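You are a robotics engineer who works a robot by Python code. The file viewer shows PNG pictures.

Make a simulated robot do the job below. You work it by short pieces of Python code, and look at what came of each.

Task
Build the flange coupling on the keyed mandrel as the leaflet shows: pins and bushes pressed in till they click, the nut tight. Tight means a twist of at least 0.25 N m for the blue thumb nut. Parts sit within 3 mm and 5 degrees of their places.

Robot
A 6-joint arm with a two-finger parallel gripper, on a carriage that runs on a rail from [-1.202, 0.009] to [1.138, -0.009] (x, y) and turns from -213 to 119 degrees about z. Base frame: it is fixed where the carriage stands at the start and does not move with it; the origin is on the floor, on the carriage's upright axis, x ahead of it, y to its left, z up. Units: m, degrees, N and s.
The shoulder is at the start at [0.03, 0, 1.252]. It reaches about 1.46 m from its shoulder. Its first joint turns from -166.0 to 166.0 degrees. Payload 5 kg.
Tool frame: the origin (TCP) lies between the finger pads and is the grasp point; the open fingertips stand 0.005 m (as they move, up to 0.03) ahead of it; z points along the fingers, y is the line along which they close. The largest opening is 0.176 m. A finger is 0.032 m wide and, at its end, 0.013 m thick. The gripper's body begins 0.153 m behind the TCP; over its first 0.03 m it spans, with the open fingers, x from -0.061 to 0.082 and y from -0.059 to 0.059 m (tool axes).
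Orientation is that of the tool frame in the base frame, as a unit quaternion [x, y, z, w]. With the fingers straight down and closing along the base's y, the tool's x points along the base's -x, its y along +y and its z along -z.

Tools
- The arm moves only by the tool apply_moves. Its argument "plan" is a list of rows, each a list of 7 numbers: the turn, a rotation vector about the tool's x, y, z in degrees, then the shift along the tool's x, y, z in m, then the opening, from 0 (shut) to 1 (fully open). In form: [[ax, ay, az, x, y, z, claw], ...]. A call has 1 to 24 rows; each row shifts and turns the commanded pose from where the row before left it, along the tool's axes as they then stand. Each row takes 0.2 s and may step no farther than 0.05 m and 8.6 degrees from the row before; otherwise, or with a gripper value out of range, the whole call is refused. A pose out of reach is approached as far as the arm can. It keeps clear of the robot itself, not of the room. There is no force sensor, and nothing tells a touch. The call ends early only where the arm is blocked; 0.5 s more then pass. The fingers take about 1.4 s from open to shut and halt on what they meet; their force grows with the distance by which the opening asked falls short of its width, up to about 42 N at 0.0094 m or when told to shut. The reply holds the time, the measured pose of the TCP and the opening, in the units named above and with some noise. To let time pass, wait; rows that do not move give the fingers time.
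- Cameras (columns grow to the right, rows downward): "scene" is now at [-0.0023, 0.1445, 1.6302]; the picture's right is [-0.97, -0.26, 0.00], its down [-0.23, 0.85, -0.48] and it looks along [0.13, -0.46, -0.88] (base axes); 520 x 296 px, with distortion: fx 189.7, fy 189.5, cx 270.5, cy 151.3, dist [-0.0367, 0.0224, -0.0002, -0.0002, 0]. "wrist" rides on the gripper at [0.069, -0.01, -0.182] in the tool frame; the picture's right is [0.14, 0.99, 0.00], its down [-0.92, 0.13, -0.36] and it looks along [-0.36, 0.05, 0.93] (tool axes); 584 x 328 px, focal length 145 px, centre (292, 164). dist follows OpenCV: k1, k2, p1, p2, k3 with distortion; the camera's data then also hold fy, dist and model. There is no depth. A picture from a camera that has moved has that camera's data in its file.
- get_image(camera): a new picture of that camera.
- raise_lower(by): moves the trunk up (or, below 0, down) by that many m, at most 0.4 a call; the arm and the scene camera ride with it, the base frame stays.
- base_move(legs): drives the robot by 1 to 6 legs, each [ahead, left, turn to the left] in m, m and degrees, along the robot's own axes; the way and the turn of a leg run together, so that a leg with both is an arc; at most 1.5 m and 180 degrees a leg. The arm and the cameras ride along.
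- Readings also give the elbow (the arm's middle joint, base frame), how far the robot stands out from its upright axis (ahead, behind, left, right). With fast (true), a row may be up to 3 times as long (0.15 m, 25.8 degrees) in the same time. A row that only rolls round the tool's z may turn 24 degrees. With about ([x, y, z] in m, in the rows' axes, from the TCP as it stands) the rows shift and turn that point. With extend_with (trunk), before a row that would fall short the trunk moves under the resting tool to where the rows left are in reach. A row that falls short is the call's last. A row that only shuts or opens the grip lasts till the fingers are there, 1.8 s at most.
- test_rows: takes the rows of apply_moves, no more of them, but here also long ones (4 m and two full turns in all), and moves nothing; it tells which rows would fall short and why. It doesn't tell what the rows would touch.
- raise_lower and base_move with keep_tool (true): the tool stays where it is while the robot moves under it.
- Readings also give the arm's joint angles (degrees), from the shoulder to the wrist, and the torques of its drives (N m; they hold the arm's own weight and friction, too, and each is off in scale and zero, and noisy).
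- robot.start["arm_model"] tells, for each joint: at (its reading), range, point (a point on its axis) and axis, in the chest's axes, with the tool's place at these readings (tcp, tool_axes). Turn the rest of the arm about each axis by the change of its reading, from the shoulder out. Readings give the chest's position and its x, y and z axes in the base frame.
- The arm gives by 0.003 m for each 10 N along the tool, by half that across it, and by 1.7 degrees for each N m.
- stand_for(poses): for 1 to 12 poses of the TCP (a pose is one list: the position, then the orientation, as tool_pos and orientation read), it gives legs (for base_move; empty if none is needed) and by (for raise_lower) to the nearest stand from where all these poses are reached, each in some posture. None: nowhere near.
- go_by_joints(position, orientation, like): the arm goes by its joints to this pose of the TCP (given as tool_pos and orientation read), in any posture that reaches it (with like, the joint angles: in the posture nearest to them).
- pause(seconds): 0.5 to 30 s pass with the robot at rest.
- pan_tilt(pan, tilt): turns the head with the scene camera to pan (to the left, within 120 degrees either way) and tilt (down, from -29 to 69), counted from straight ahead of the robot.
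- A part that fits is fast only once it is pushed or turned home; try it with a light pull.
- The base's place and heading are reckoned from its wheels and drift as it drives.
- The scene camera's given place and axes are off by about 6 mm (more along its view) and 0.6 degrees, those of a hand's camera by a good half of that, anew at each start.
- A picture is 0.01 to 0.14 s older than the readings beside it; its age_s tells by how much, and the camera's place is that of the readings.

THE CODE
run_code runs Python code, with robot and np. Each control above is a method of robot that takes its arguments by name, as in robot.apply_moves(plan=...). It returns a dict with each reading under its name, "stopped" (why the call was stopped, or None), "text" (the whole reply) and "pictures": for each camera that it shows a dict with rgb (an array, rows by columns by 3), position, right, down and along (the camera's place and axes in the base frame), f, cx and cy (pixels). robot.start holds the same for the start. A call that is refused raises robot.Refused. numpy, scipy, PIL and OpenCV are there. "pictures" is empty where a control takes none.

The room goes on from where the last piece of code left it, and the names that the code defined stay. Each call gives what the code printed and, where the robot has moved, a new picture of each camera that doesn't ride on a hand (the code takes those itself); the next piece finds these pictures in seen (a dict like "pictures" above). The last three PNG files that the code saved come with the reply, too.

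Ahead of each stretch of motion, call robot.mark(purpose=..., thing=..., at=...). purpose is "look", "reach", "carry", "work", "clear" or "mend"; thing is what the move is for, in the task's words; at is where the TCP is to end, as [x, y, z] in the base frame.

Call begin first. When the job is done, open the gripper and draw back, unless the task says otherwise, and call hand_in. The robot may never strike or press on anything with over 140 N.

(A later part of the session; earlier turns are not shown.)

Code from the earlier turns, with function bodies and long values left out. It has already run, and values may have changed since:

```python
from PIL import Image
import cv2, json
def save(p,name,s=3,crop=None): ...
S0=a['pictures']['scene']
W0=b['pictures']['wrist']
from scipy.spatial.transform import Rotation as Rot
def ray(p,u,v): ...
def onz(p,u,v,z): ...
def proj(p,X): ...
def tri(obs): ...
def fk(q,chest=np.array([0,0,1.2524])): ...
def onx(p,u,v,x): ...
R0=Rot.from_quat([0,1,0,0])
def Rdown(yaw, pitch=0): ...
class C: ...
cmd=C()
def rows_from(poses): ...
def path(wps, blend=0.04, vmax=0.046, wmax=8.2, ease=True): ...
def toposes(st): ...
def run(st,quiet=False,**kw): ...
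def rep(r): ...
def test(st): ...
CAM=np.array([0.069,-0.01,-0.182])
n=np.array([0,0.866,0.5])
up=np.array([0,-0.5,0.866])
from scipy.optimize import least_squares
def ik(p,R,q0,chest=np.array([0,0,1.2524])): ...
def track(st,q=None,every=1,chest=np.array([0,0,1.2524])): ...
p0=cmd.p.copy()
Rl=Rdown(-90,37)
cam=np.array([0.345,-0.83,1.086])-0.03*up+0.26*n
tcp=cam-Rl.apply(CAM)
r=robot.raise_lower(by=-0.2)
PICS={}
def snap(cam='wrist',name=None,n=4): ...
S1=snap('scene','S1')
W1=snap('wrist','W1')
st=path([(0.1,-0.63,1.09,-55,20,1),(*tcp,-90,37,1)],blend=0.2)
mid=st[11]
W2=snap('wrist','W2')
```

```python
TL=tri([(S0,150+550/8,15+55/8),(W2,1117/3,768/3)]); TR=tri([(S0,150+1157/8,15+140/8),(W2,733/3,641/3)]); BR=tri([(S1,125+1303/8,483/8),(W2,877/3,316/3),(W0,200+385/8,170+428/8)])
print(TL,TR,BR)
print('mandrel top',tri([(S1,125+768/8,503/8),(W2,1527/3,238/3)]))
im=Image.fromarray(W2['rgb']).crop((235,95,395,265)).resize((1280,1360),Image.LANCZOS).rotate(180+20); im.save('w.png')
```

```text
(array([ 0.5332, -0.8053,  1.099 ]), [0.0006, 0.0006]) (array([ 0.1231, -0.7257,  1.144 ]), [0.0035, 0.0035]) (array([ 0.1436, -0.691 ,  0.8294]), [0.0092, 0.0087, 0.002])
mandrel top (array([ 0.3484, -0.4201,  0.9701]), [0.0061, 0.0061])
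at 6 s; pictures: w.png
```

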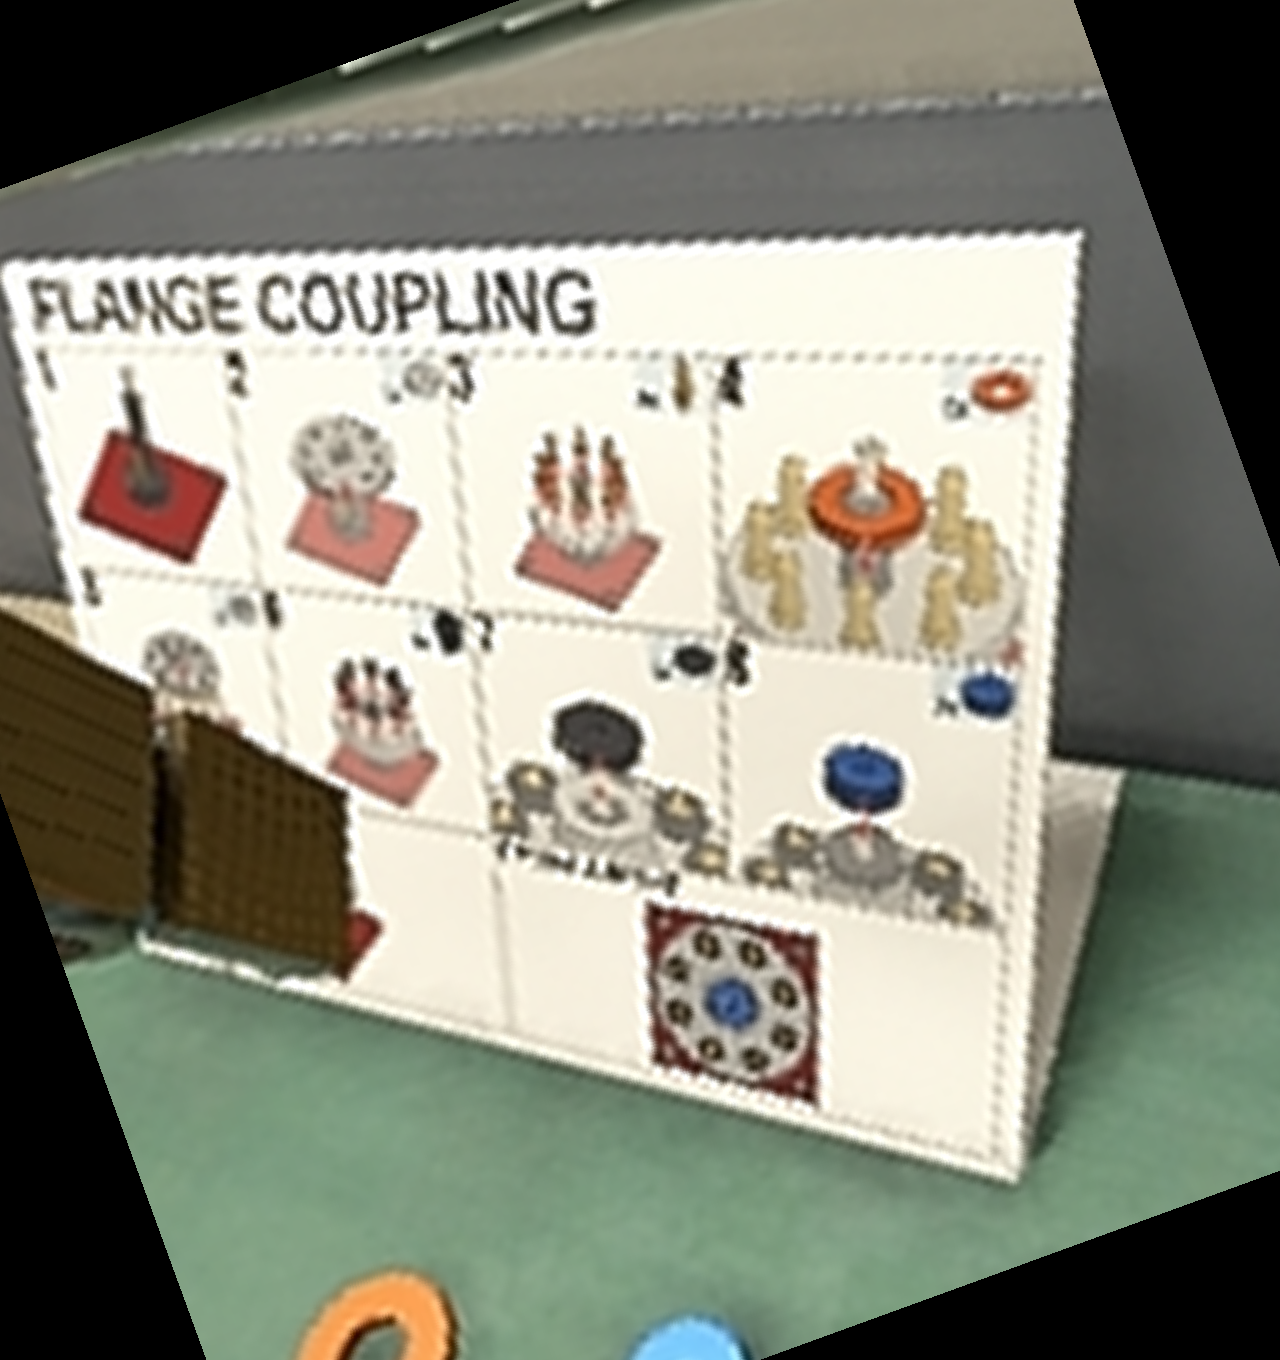

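```python
def leaf(x):
    o=np.array([x[0],x[1],0.83]); ex=np.array([-np.cos(x[2]),-np.sin(x[2]),0]); nb=np.array([np.sin(x[2]),-np.cos(x[2]),0]); u=np.cos(x[3])*np.array([0,0,1])+np.sin(x[3])*nb
    return dict(BL=o,BR=o+x[4]*ex,TL=o+x[5]*u,TR=o+x[4]*ex+x[5]*u),ex,u
obs=[(W2,'BR',877/3,316/3),(W2,'TR',733/3,641/3),(W2,'TL',1117/3,768/3),(S0,'TL',150+550/8,15+55/8),(S0,'TR',150+1157/8,15+140/8),(S0,'BL',150+555/8,15+512/8),(S1,'BL',125+682/8,388/8),(S1,'BR',125+1303/8,483/8),(W0,'BR',200+385/8,170+428/8)]
s=least_squares(lambda x:np.concatenate([proj(p,leaf(x)[0][k])[0]-[u,v] for p,k,u,v in obs]),[0.546,-0.684,0,0.45,0.4,0.29])
print(s.x,np.degrees(s.x[3]),s.fun); LF,ex,up=leaf(s.x); print(LF); n=np.cross(ex,up); print(n)
Rl=Rdown(-90,37); cam=(LF['TL']+LF['TR'])/2-0.035*up+0.255*n; tcp=cam-Rl.apply(CAM); print(tcp)
for sx in (-.016,.016):
  for sy in (-.1,.1): print((tcp+Rl.apply([sx,sy,0.005])-LF['BL'])@n)
```

```text
[ 0.5429 -0.682   0.02    0.4606  0.3968  0.2961] 26.393108334344934 [-1.8985 -1.1411 -0.372  -0.553  -0.4493  0.1851 -1.3894 -0.2267 -2.7972 -0.6264  0.4011  0.2709  0.624  -0.3784 -2.2801 -0.7021  0.5518  0.3098]
{'BL': array([ 0.5429, -0.682 ,  0.83  ]), 'BR': array([ 0.1462, -0.6899,  0.83  ]), 'TL': array([ 0.5455, -0.8136,  1.0952]), 'TR': array([ 0.1488, -0.8215,  1.0952])}
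[-0.0179  0.8956  0.4445]
[ 0.3523 -0.7383  1.0734]
0.051381684307879365
0.04779346591165184
0.06570882449736416
0.06212060610113675
at 6 s; pictures: none, as the robot has not moved
```

```python
robot.mark(purpose='look',thing='leaflet',at=[float(x) for x in tcp])
st=path([(*tcp,-90,37,1)]); test(st); run(st)
W3=snap('wrist','W3',8); save(W3,'w.png',3)
def rect(p,name,s=4000):
    w,h=0.3968,0.2961
    U,V=np.meshgrid(np.arange(-0.01,w+.01,1/s),np.arange(h+.01,-0.01,-1/s))
    X=LF['BL']+U[...,None]*ex+V[...,None]*up
    uv=proj(p,X.reshape(-1,3)).reshape(*U.shape,2).astype(np.float32)-0.5
    im=cv2.remap(p['rgb'],uv[...,0],uv[...,1],cv2.INTER_LANCZOS4); Image.fromarray(im).save(name); return im
LI=rect(W3,'l.png')
```

```text
7 every row is in reach
t 8.1 pos [0.3502, -0.7377, 1.0748] err mm [-2.1  0.6  1.4] rot err [-0.2   0.08 -0.03] w 0.1758 q [59.1, 20.2, 0.0, 115.8, -59.5, 21.2, 83.2] tq [1.05, -57.3, -0.43, -22.9, -0.47, -1.1, 0.35] chest 1.0527
at 8 s; pictures: scene, w.png, l.png
```

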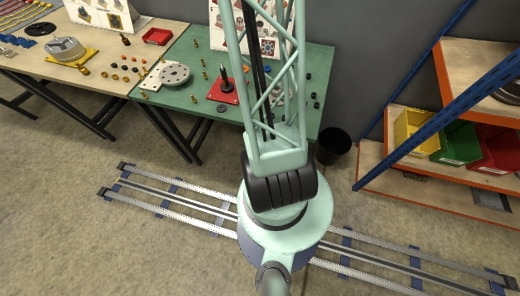

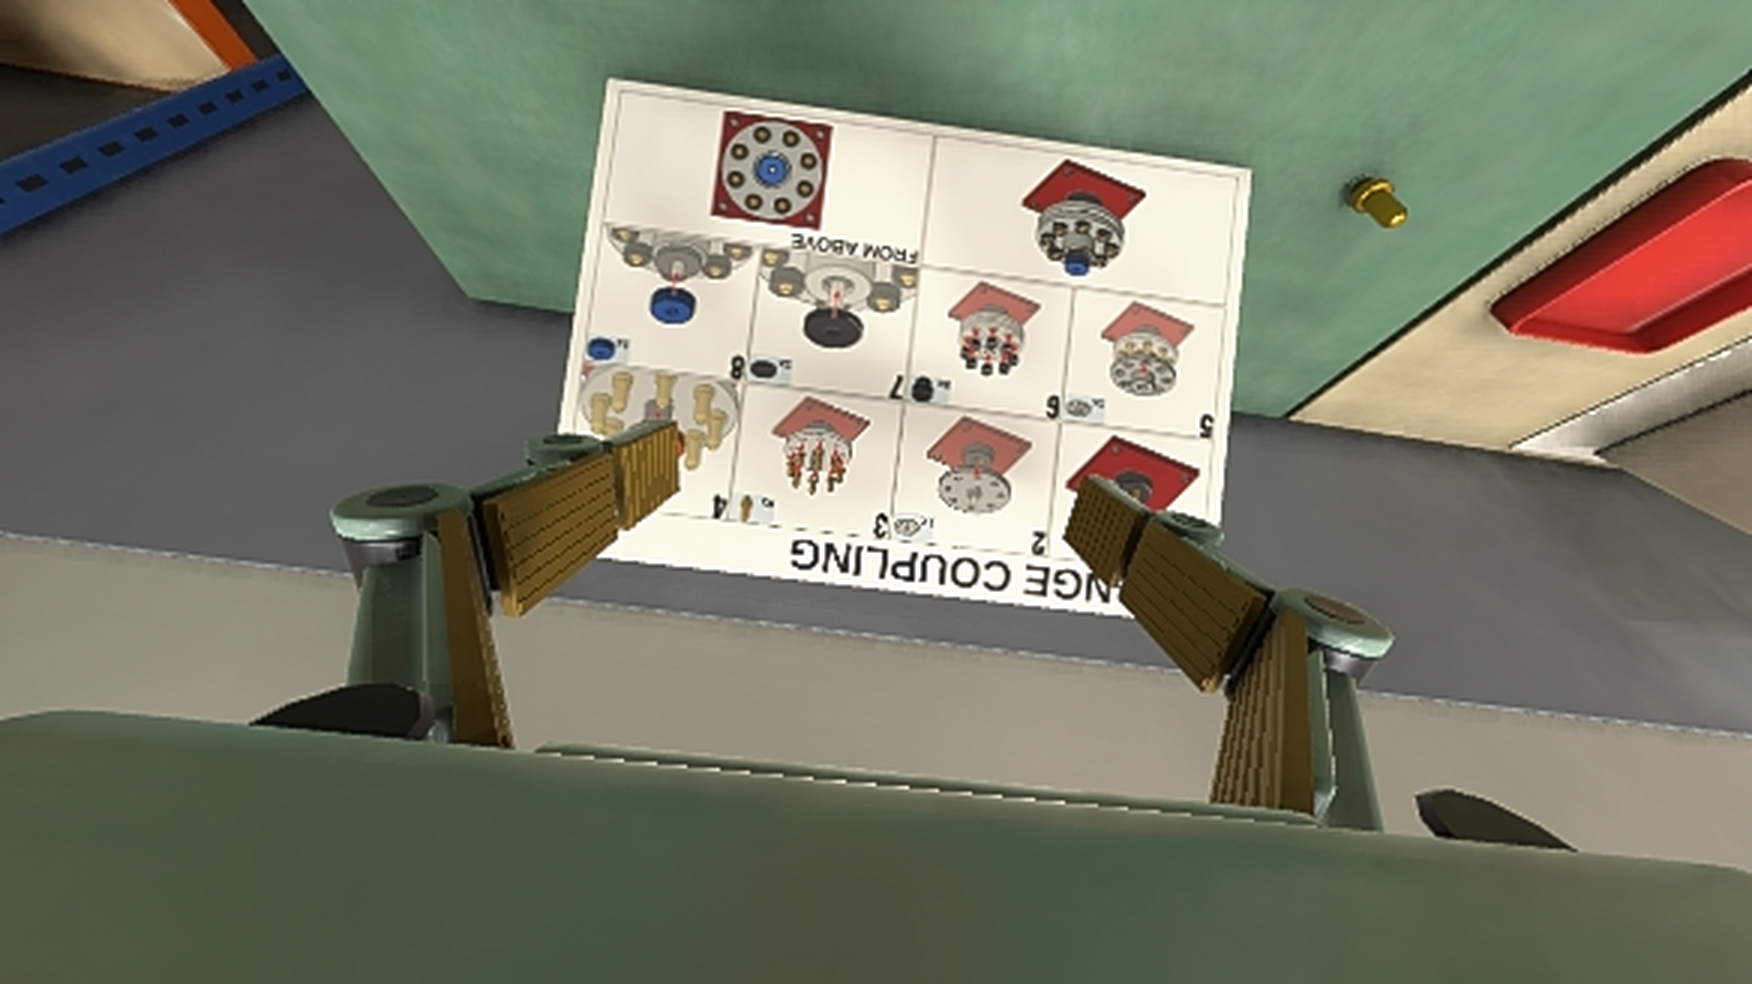

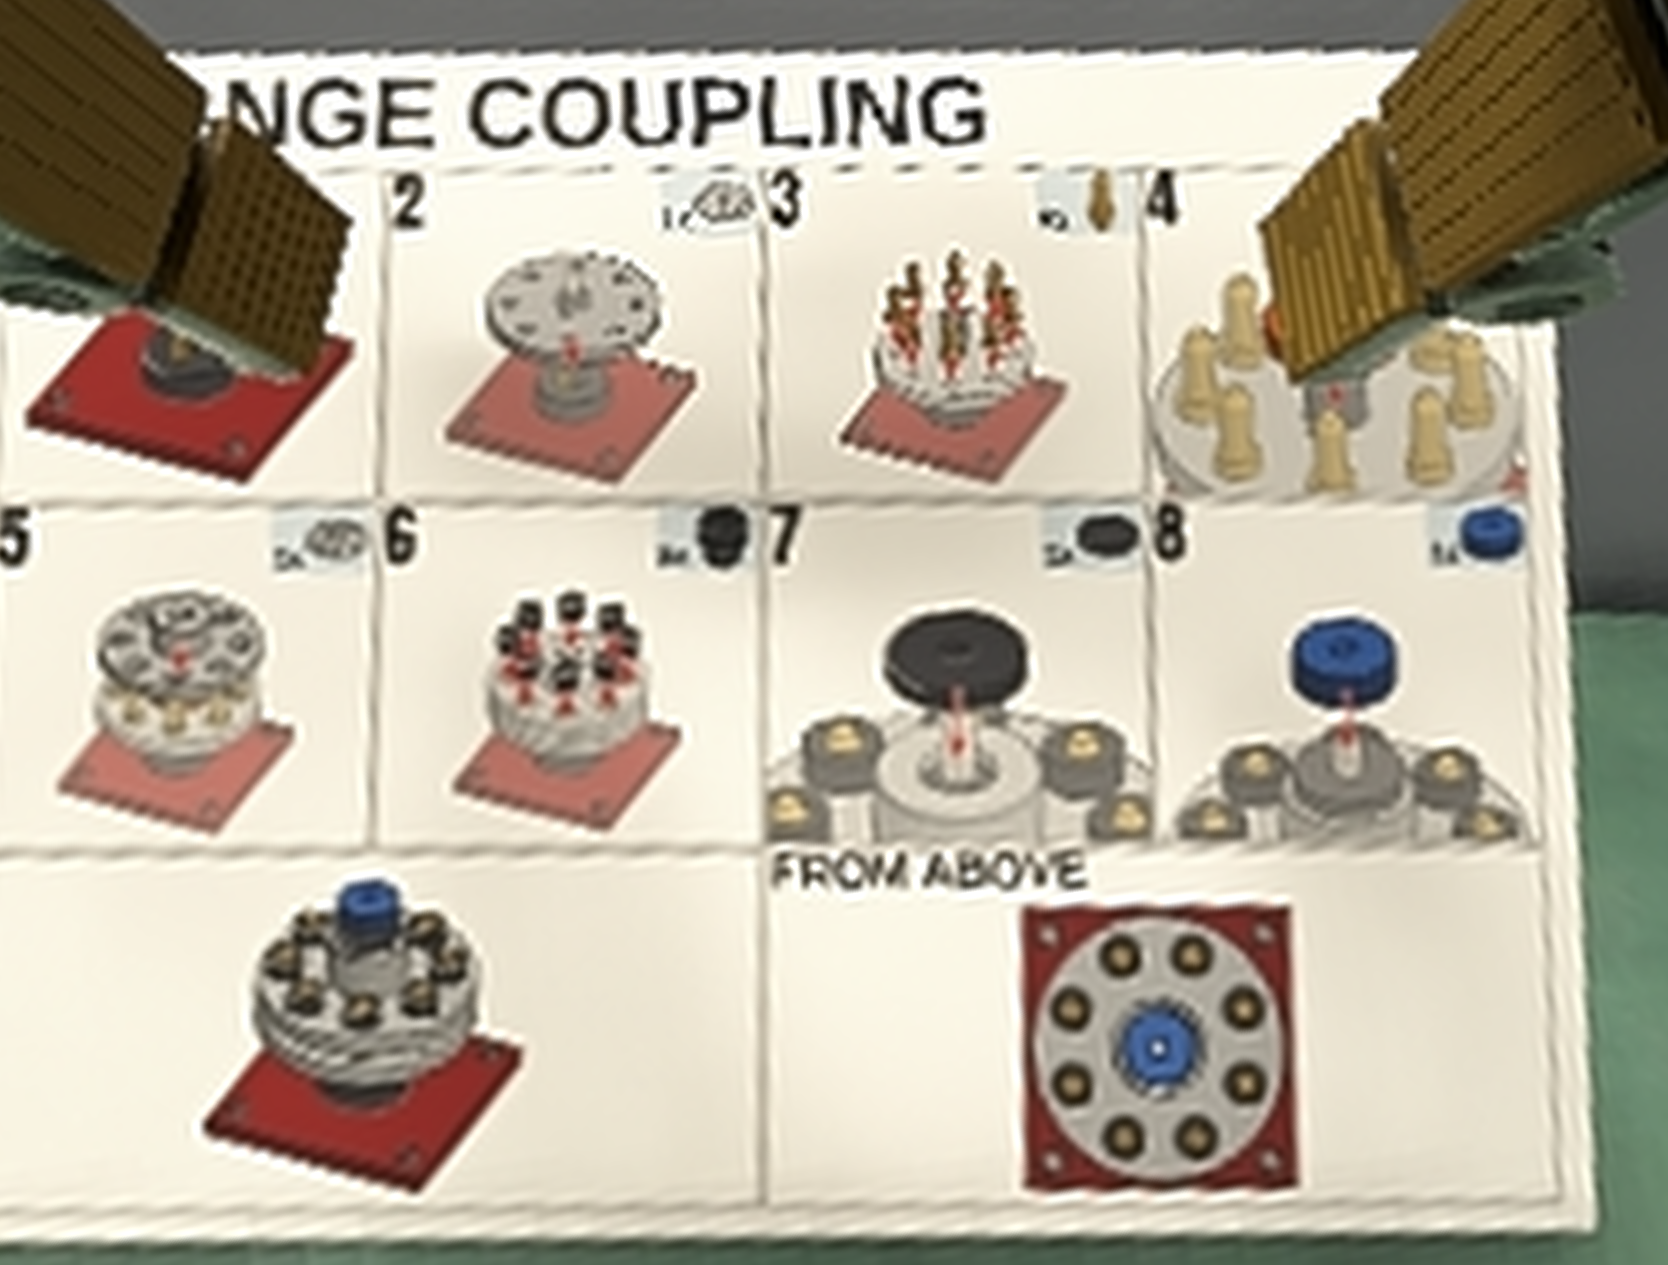

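```python
print(W3['position'], np.array(cmd.last['tool_pos'])+Rot.from_quat(cmd.last['orientation']).apply(CAM))
robot.mark(purpose='reach',thing='lower flange',at=[0.59,-0.425,0.89])
st=path([(0.39,-0.62,1.07,-62,12,1),(0.46,-0.46,1.0,-25,0,1)],blend=0.1); test(st); run(st)
W4=snap('wrist','W4',8); save(W4,'w.png',3); save(W4,'w2.png',7,(200,0,440,230))
```

```text
[ 0.3412 -0.5735  1.1778] [ 0.3404 -0.5727  1.1781]
11 every row is in reach
t 10.9 pos [0.4594, -0.4591, 1.0003] err mm [-0.6  0.9  0.3] rot err [-0.06  0.25  0.18] w 0.1758 q [46.8, 20.9, 0.0, 115.7, -0.3, 43.4, -21.7] tq [0.78, -57.56, -0.83, -21.47, 0.15, -0.82, 0.3] chest 1.0527
at 11 s; pictures: scene, w.png, w2.png
```

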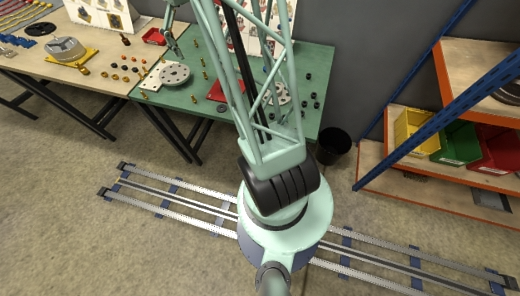

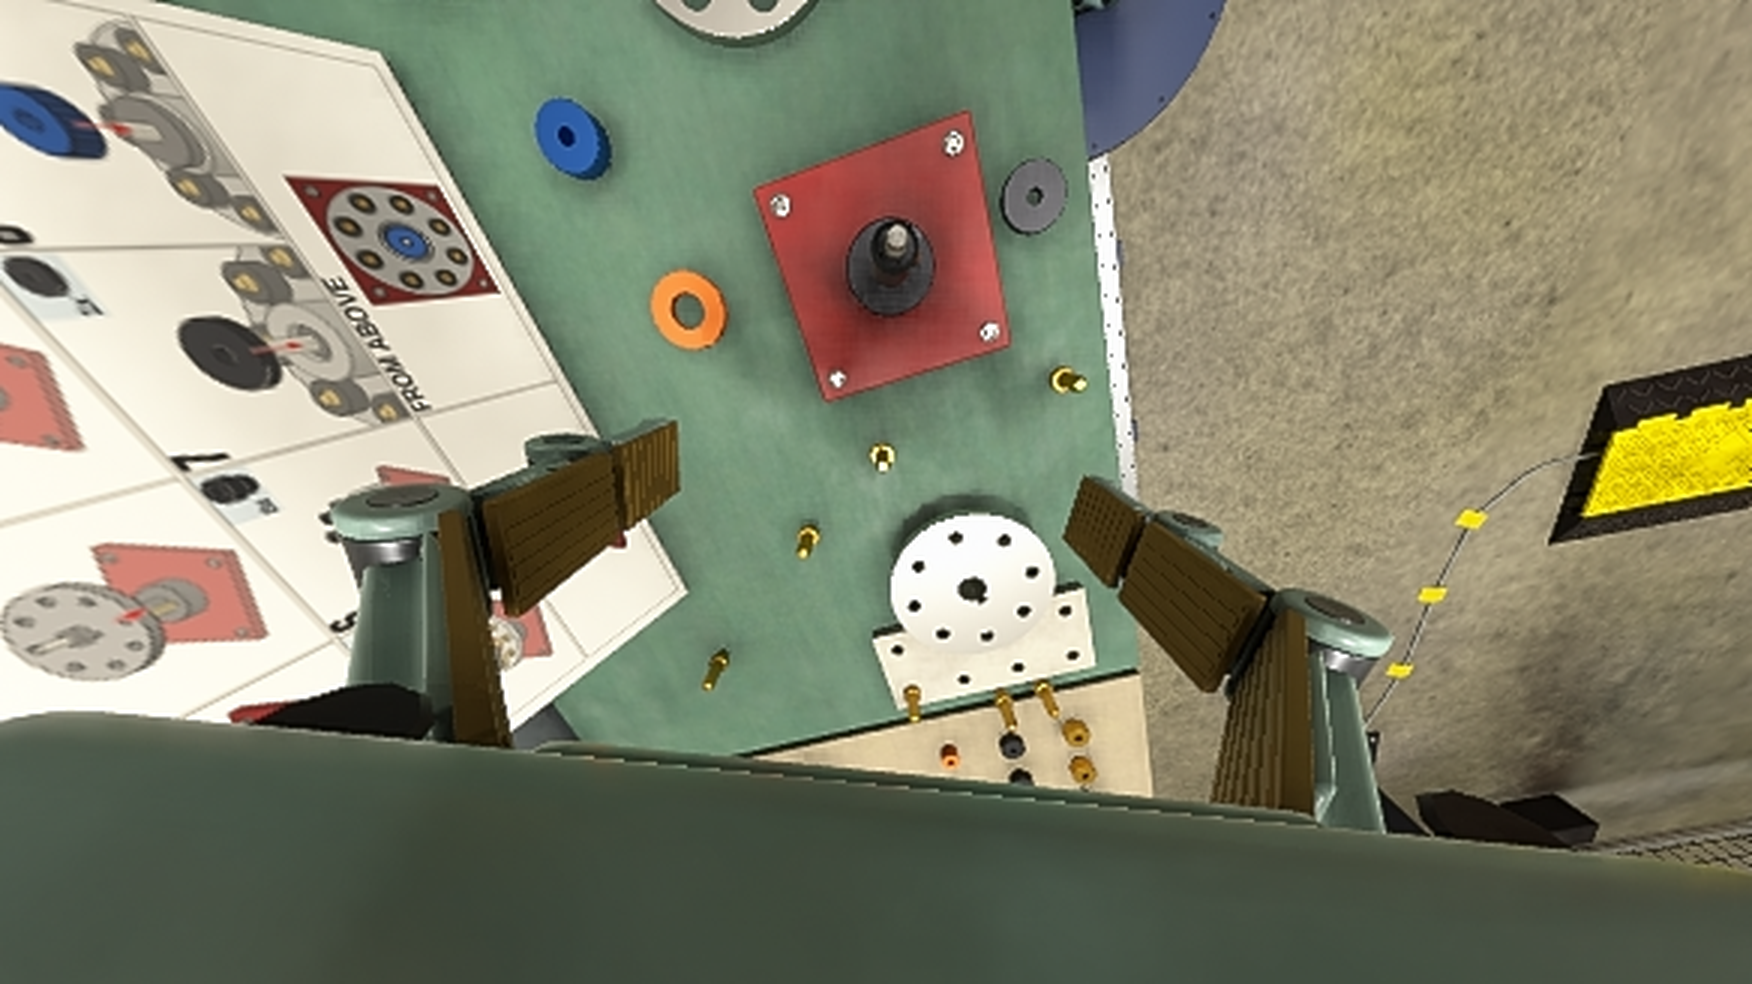

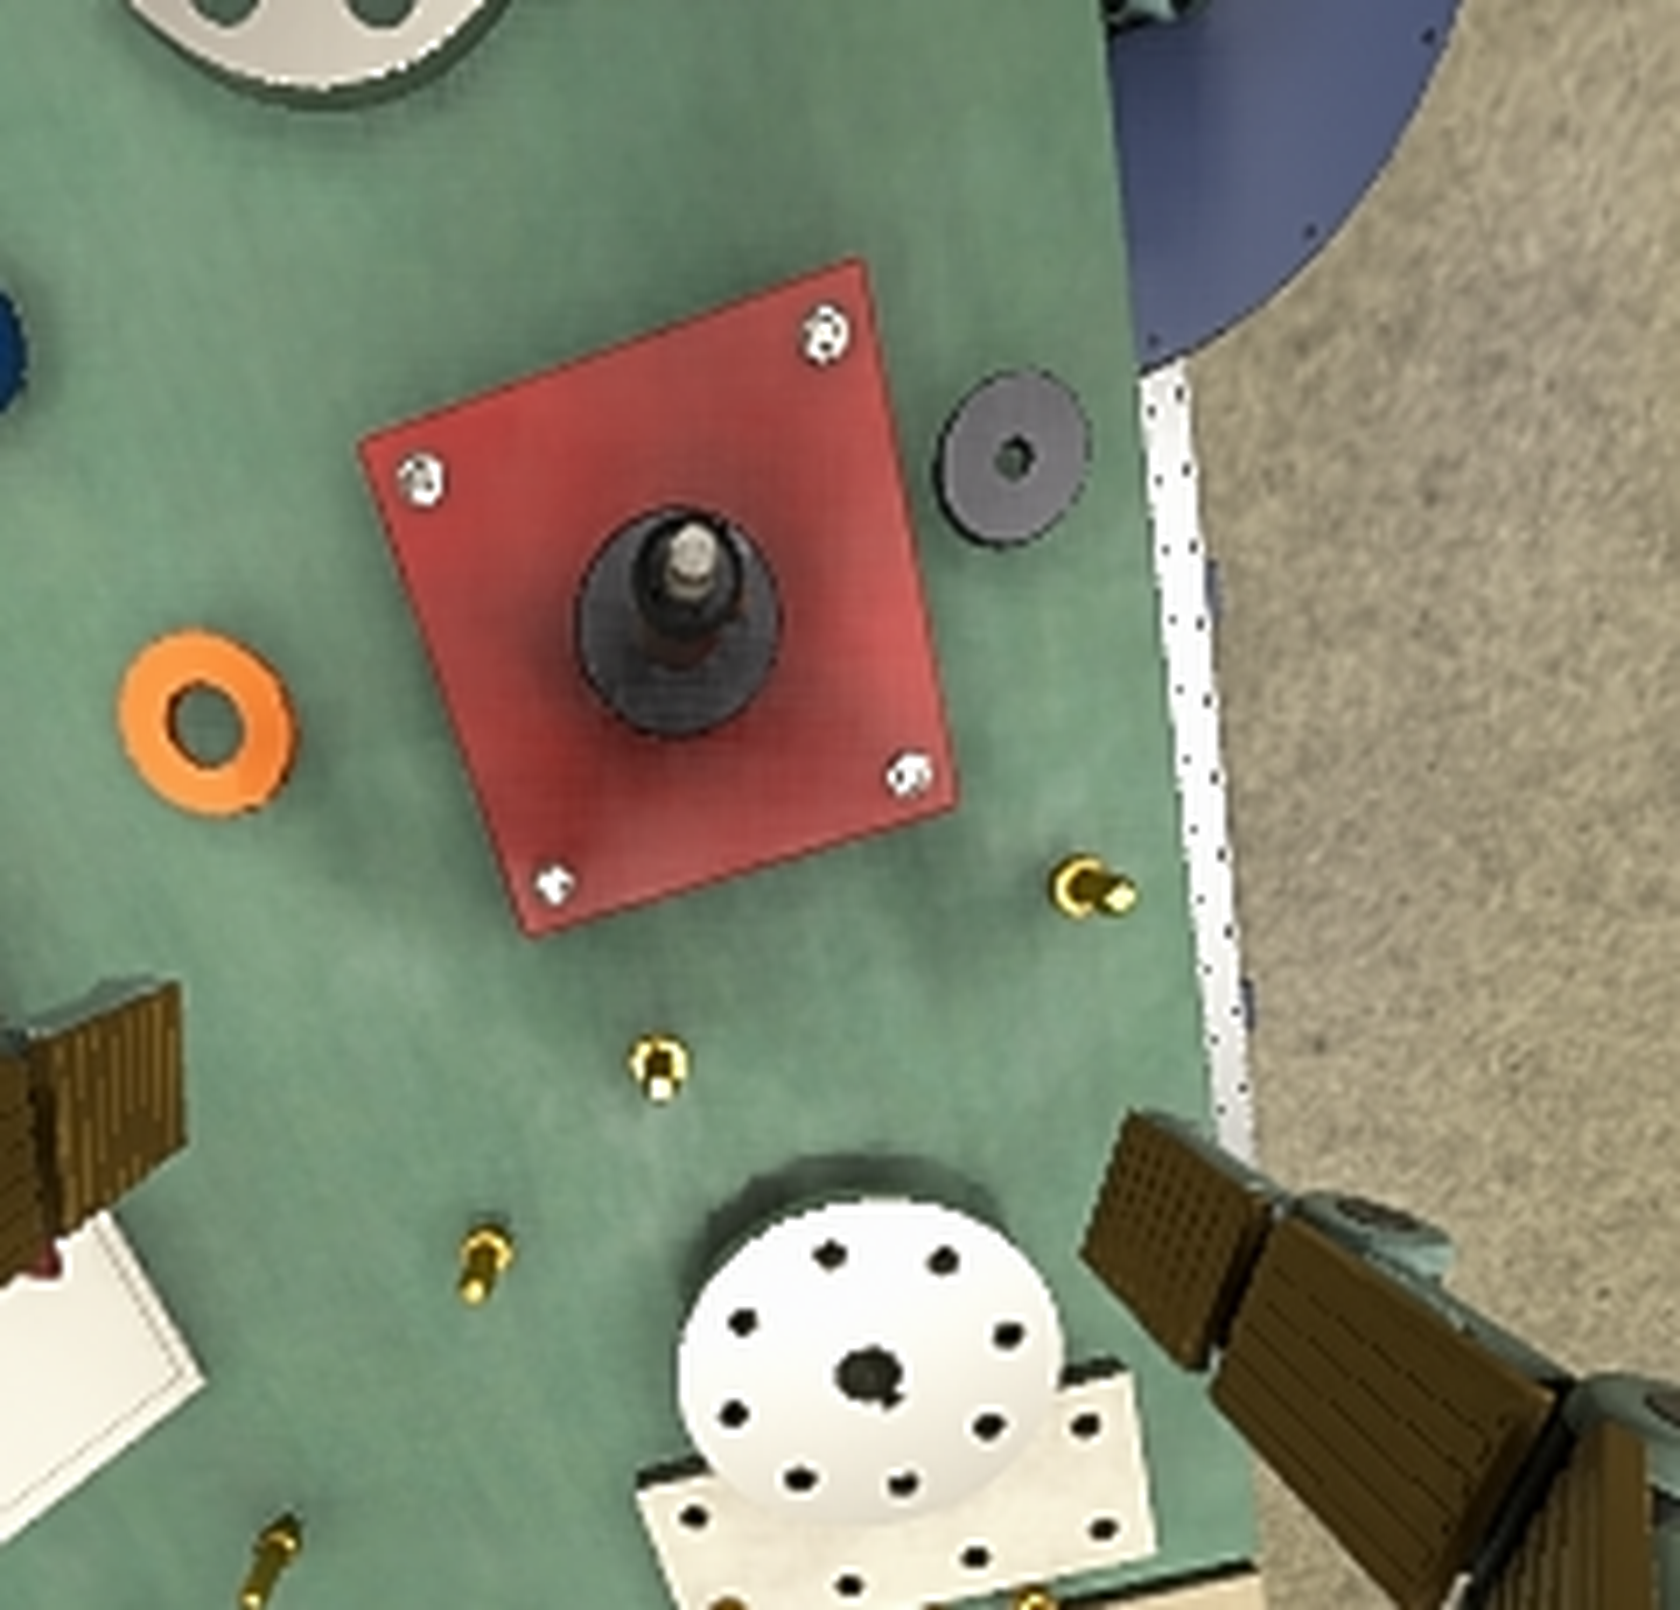

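```python
def zoom(p,crop,s=12,gamma=1.0,name=None,over=None):
    im=p['f32'] if 'f32' in p else p['rgb'].astype(np.float32)
    im=im[crop[1]:crop[3],crop[0]:crop[2]]
    im=(np.clip(im/255,0,1)**gamma*255).astype(np.uint8)
    im=np.array(Image.fromarray(im).resize((im.shape[1]*s,im.shape[0]*s),Image.BICUBIC))
    if over is not None:
        for uv in over:
            for u,v in np.atleast_2d(uv):
                if np.isfinite(u) and abs(u)<1e4 and abs(v)<1e4: cv2.circle(im,(int((u-crop[0])*s),int((v-crop[1])*s)),1,(255,0,255),-1)
    if name: Image.fromarray(im).save(name)
    return im
zoom(W2,(385,0,570,130),9,0.8,'a.png'); zoom(S1,(200,55,255,110),20,0.7,'b.png'); zoom(W4,(275,65,320,112),24,0.5,'c.png')
```

```text
at 11 s; pictures: a.png, b.png, c.png
```

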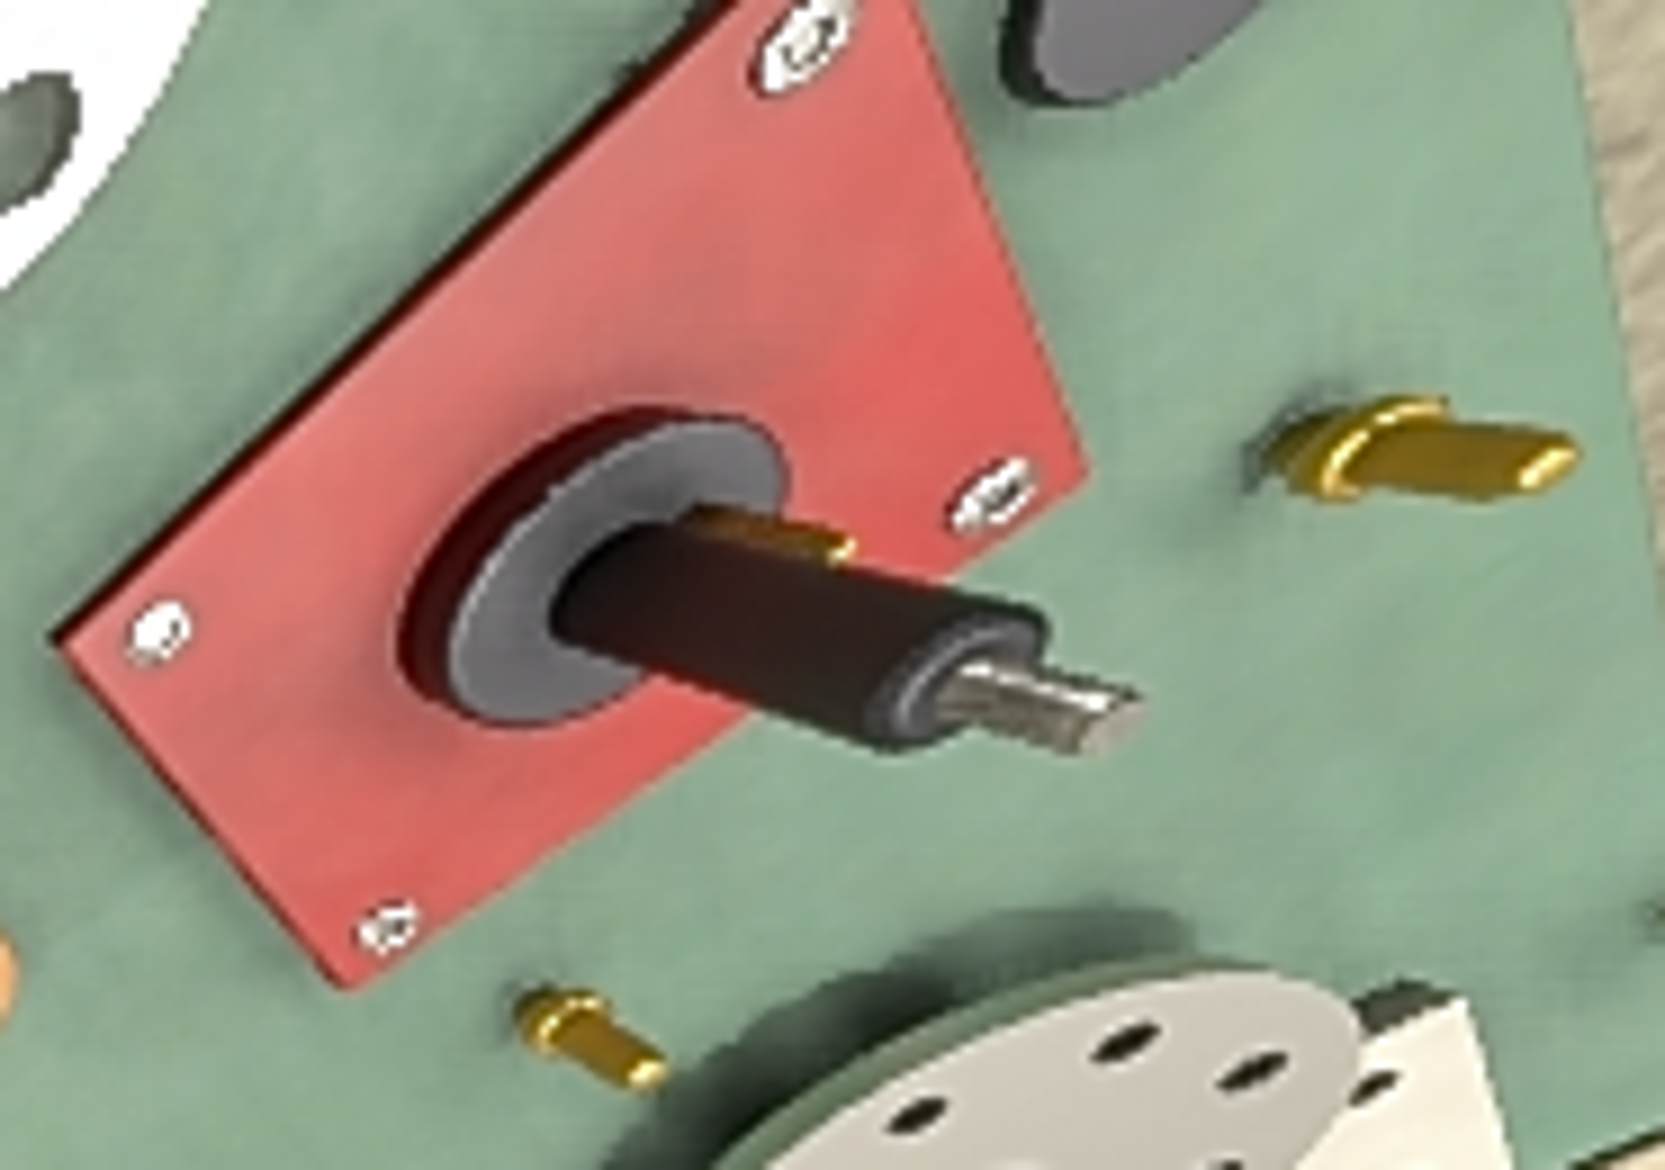

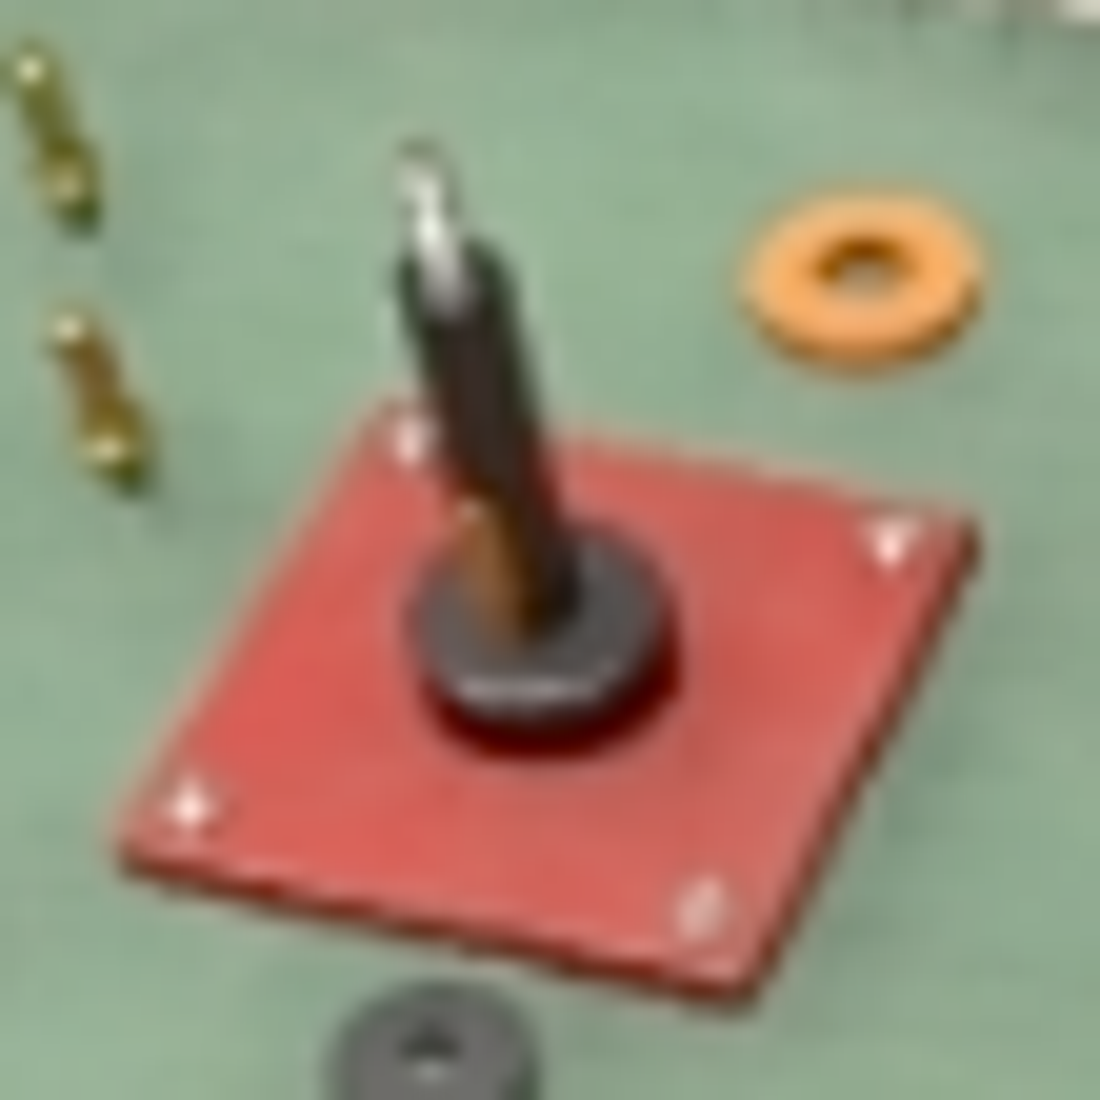

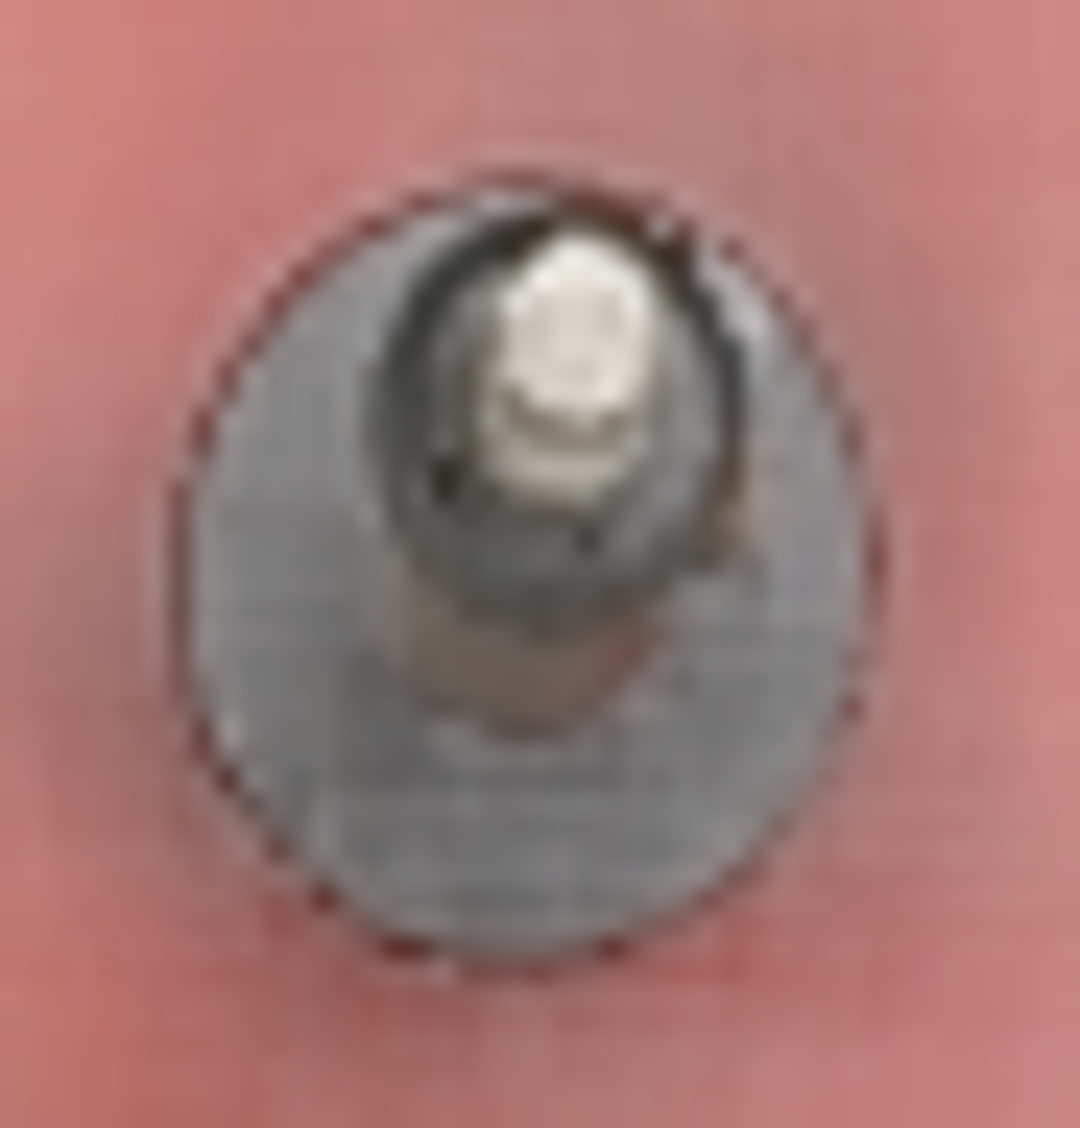

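```python
W0['read']={k:v for k,v in robot.start.items()}; W0['cmd_p']=p0; W0['cmd_R']=R0; PICS['W0']=W0; PICS['S0']=S0
def camR(p): 
    M=np.array([p['right'],p['down'],p['along']]).T; U,_,Vt=np.linalg.svd(M); return U@Vt
for k in ('W0','W1','W2','W3','W4'):
    p=PICS[k]; Rt=Rot.from_quat(p['read']['orientation']); 
    print(k,p['position'],Rt.inv().apply(p['position']-p['read']['tool_pos']),(Rt.inv()*Rot.from_matrix(camR(p))).as_rotvec(degrees=True), '| cmd',p['cmd_R'].inv().apply(p['position']-p['cmd_p']),(p['cmd_R'].inv()*Rot.from_matrix(camR(p))).as_rotvec(degrees=True))
    P,Rm,_=fk(p['read']['joint angles'],np.array(p['read']['chest position'])); print('    fk-read',P-p['read']['tool_pos'])
print(S0['position'],S1['position'],seen['scene']['position'])
```

```text
W0 [-0.4052 -0.5532  1.3837] [ 0.0696 -0.0108 -0.1827] [-17.4272 -15.1847  81.107 ] | cmd [ 0.0696 -0.0108 -0.1827] [-17.4272 -15.1847  81.107 ]
    fk-read [-0.0019 -0.0002  0.0005]
W1 [-0.4047 -0.5529  1.1839] [ 0.0695 -0.01   -0.1828] [-17.5993 -15.1958  81.068 ] | cmd [ 0.0691 -0.0105 -0.1829] [-17.4234 -15.1823  81.0623]
    fk-read [-0.0006  0.0012  0.0013]
W2 [ 0.0787 -0.5431  1.2261] [ 0.0694 -0.0096 -0.1821] [-17.4665 -15.3011  81.066 ] | cmd [ 0.068  -0.0087 -0.1829] [-16.7459 -15.1942  80.9431]
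    fk-read [-0.0003  0.0005 -0.0009]
W3 [ 0.3412 -0.5735  1.1778] [ 0.0685 -0.0092 -0.1813] [-17.3408 -15.1518  81.0058] | cmd [ 0.0688 -0.0111 -0.1825] [-17.4251 -15.3672  80.9431]
    fk-read [-0.0001  0.0004 -0.0009]
W4 [ 0.3919 -0.4404  1.1821] [ 0.0697 -0.0119 -0.1815] [-17.465  -15.306   81.1527] | cmd [ 0.07   -0.011  -0.1821] [-17.2076 -15.2234  80.9729]
    fk-read [ 0.0005 -0.0007 -0.0007]
[-0.0023  0.1445  1.6302] [-0.0023  0.1444  1.4297] [-0.0024  0.1443  1.4306]
at 11 s; pictures: none, as the robot has not moved
```

```python
def z2(u,v): return (W2,385+u/9,v/9)
def z4(u,v): return (W4,200+u/7,v/7)
def T(name,*o):
    X,e=tri(o); print(name,X,e); return X
c1=T('c1',z2(52,643),z4(358,443)); c2=T('c2',z2(345,993),z4(529,938)); c3=T('c3',z2(1092,472),z4(960,803)); print(onz(*z4(863,258),c1[2]))
print(np.linalg.norm(c1-c2),np.linalg.norm(c2-c3),(c1+c3)/2)
T('collar',z2(618,572),z4(678,622)); T('shaft top',z2(962,675),z4(689,575)); T('stud top',z2(1113,727),z4(695,548))
T('p4 tip',z2(1548,466),z4(1120,897)); T('p3 tip',z2(647,1072),z4(659,1088)); T('p4 collar',z2(1390,452),z4(1081,886)); T('p3 collar',z2(572,1020),z4(659,1065))
T('fl c',(W2,1484/3,402/3),z4(868,1373)); T('h',z2(917,1115),z4(829,1254)); T('h',z2(1125,1042),z4(943,1260)); T('h',z2(1253,1073),z4(1008,1334))
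T('ring',(W2,1127/3,334/3),z4(205,720)); T('nut',(W2,1020/3,285/3),(W4,567/3,135/3))
T('leafBL',z4(205,1383),(W3,1251/3,169/3)); T('leafBR',(W4,379/3,51/3),(W3,609/3,78/3),(W2,877/3,316/3))
```

```text
c1 [ 0.2858 -0.4947  0.8341] [0.0014, 0.0014]
c2 [ 0.4347 -0.4944  0.8356] [0.0011, 0.0011]
c3 [ 0.4343 -0.3466  0.8363] [0.0016, 0.0016]
[ 0.2872 -0.3467  0.8341]
0.14881788429780235 0.14788753055225032 [ 0.3601 -0.4206  0.8352]
collar [ 0.3595 -0.4196  0.8574] [0.0022, 0.0022]
shaft top [ 0.3601 -0.4201  0.9415] [0.0018, 0.0018]
stud top [ 0.3601 -0.4207  0.9697] [0.0012, 0.0012]
p4 tip [ 0.4706 -0.3146  0.8703] [0.0017, 0.0017]
p3 tip [ 0.4867 -0.4638  0.8724] [0.002, 0.002]
p4 collar [ 0.4698 -0.316   0.845 ] [0.0018, 0.0018]
p3 collar [ 0.488  -0.4633  0.8414] [0.0027, 0.0027]
fl c [ 0.6137 -0.423   0.8679] [0.0019, 0.0019]
h [ 0.5632 -0.4254  0.8671] [0.0019, 0.0019]
h [ 0.5777 -0.3881  0.8661] [0.0017, 0.0017]
h [ 0.6134 -0.3717  0.8667] [0.0016, 0.0016]
ring [ 0.3405 -0.5686  0.8363] [0.0017, 0.0017]
nut [ 0.2287 -0.5936  0.8471] [0.001, 0.001]
leafBL [ 0.5616 -0.6749  0.8414] [0.0002, 0.0002]
leafBR [ 0.1526 -0.689   0.8316] [0.0027, 0.0031, 0.0008]
at 11 s; pictures: none, as the robot has not moved
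```

```python
ks=('W0','W1','W2','W3','W4')
HE_t0=np.mean([Rot.from_quat(PICS[k]['read']['orientation']).inv().apply(PICS[k]['position']-PICS[k]['read']['tool_pos']) for k in ks],0)
HE_R0=Rot.concatenate([Rot.from_quat(PICS[k]['read']['orientation']).inv()*Rot.from_matrix(camR(PICS[k])) for k in ks]).mean()
print(HE_t0,HE_R0.as_matrix().T)
def mkcam(t,R,f=145.1,cx=292.,cy=164.):
    M=R.as_matrix(); return dict(position=np.array(t),right=M[:,0],down=M[:,1],along=M[:,2],f=f,cx=cx,cy=cy)
TC=mkcam(HE_t0,HE_R0)
def ony(p,u,v,y):
    o,d=ray(p,u,v); return o+d*(y-o[1])/d[1]
zoom(W3,(150,125,240,215),12,0.7,'a.png'); zoom(W3,(345,150,435,240),12,0.6,'b.png')
for u,v in [(679,422),(679,490),(622,530),(615,445),(483,500),(510,615)]: print('L',ony(TC,u/3,v/3,-0.088))
for u,v in [(1085,477),(1063,537),(1113,585),(1145,518),(1265,600),(1210,690)]: print('R',ony(TC,u/3,v/3,0.088))
```

```text
[ 0.0694 -0.0103 -0.1821] [[ 0.1375  0.9905  0.0003]
 [-0.9231  0.1283 -0.3625]
 [-0.3591  0.0496  0.932 ]]
L [ 0.0188 -0.088   0.0014]
L [-0.0118 -0.088  -0.0004]
L [-0.0088 -0.088  -0.0468]
L [ 0.0217 -0.088  -0.0469]
L [ 0.0232 -0.088  -0.0967]
L [-0.0072 -0.088  -0.0958]
R [ 0.02    0.088  -0.0038]
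R [-0.0102  0.088  -0.002 ]
R [-0.0074  0.088  -0.0458]
R [ 0.021   0.088  -0.0484]
R [ 0.022   0.088  -0.0964]
R [-0.0069  0.088  -0.0952]
at 11 s; pictures: a.png, b.png
```

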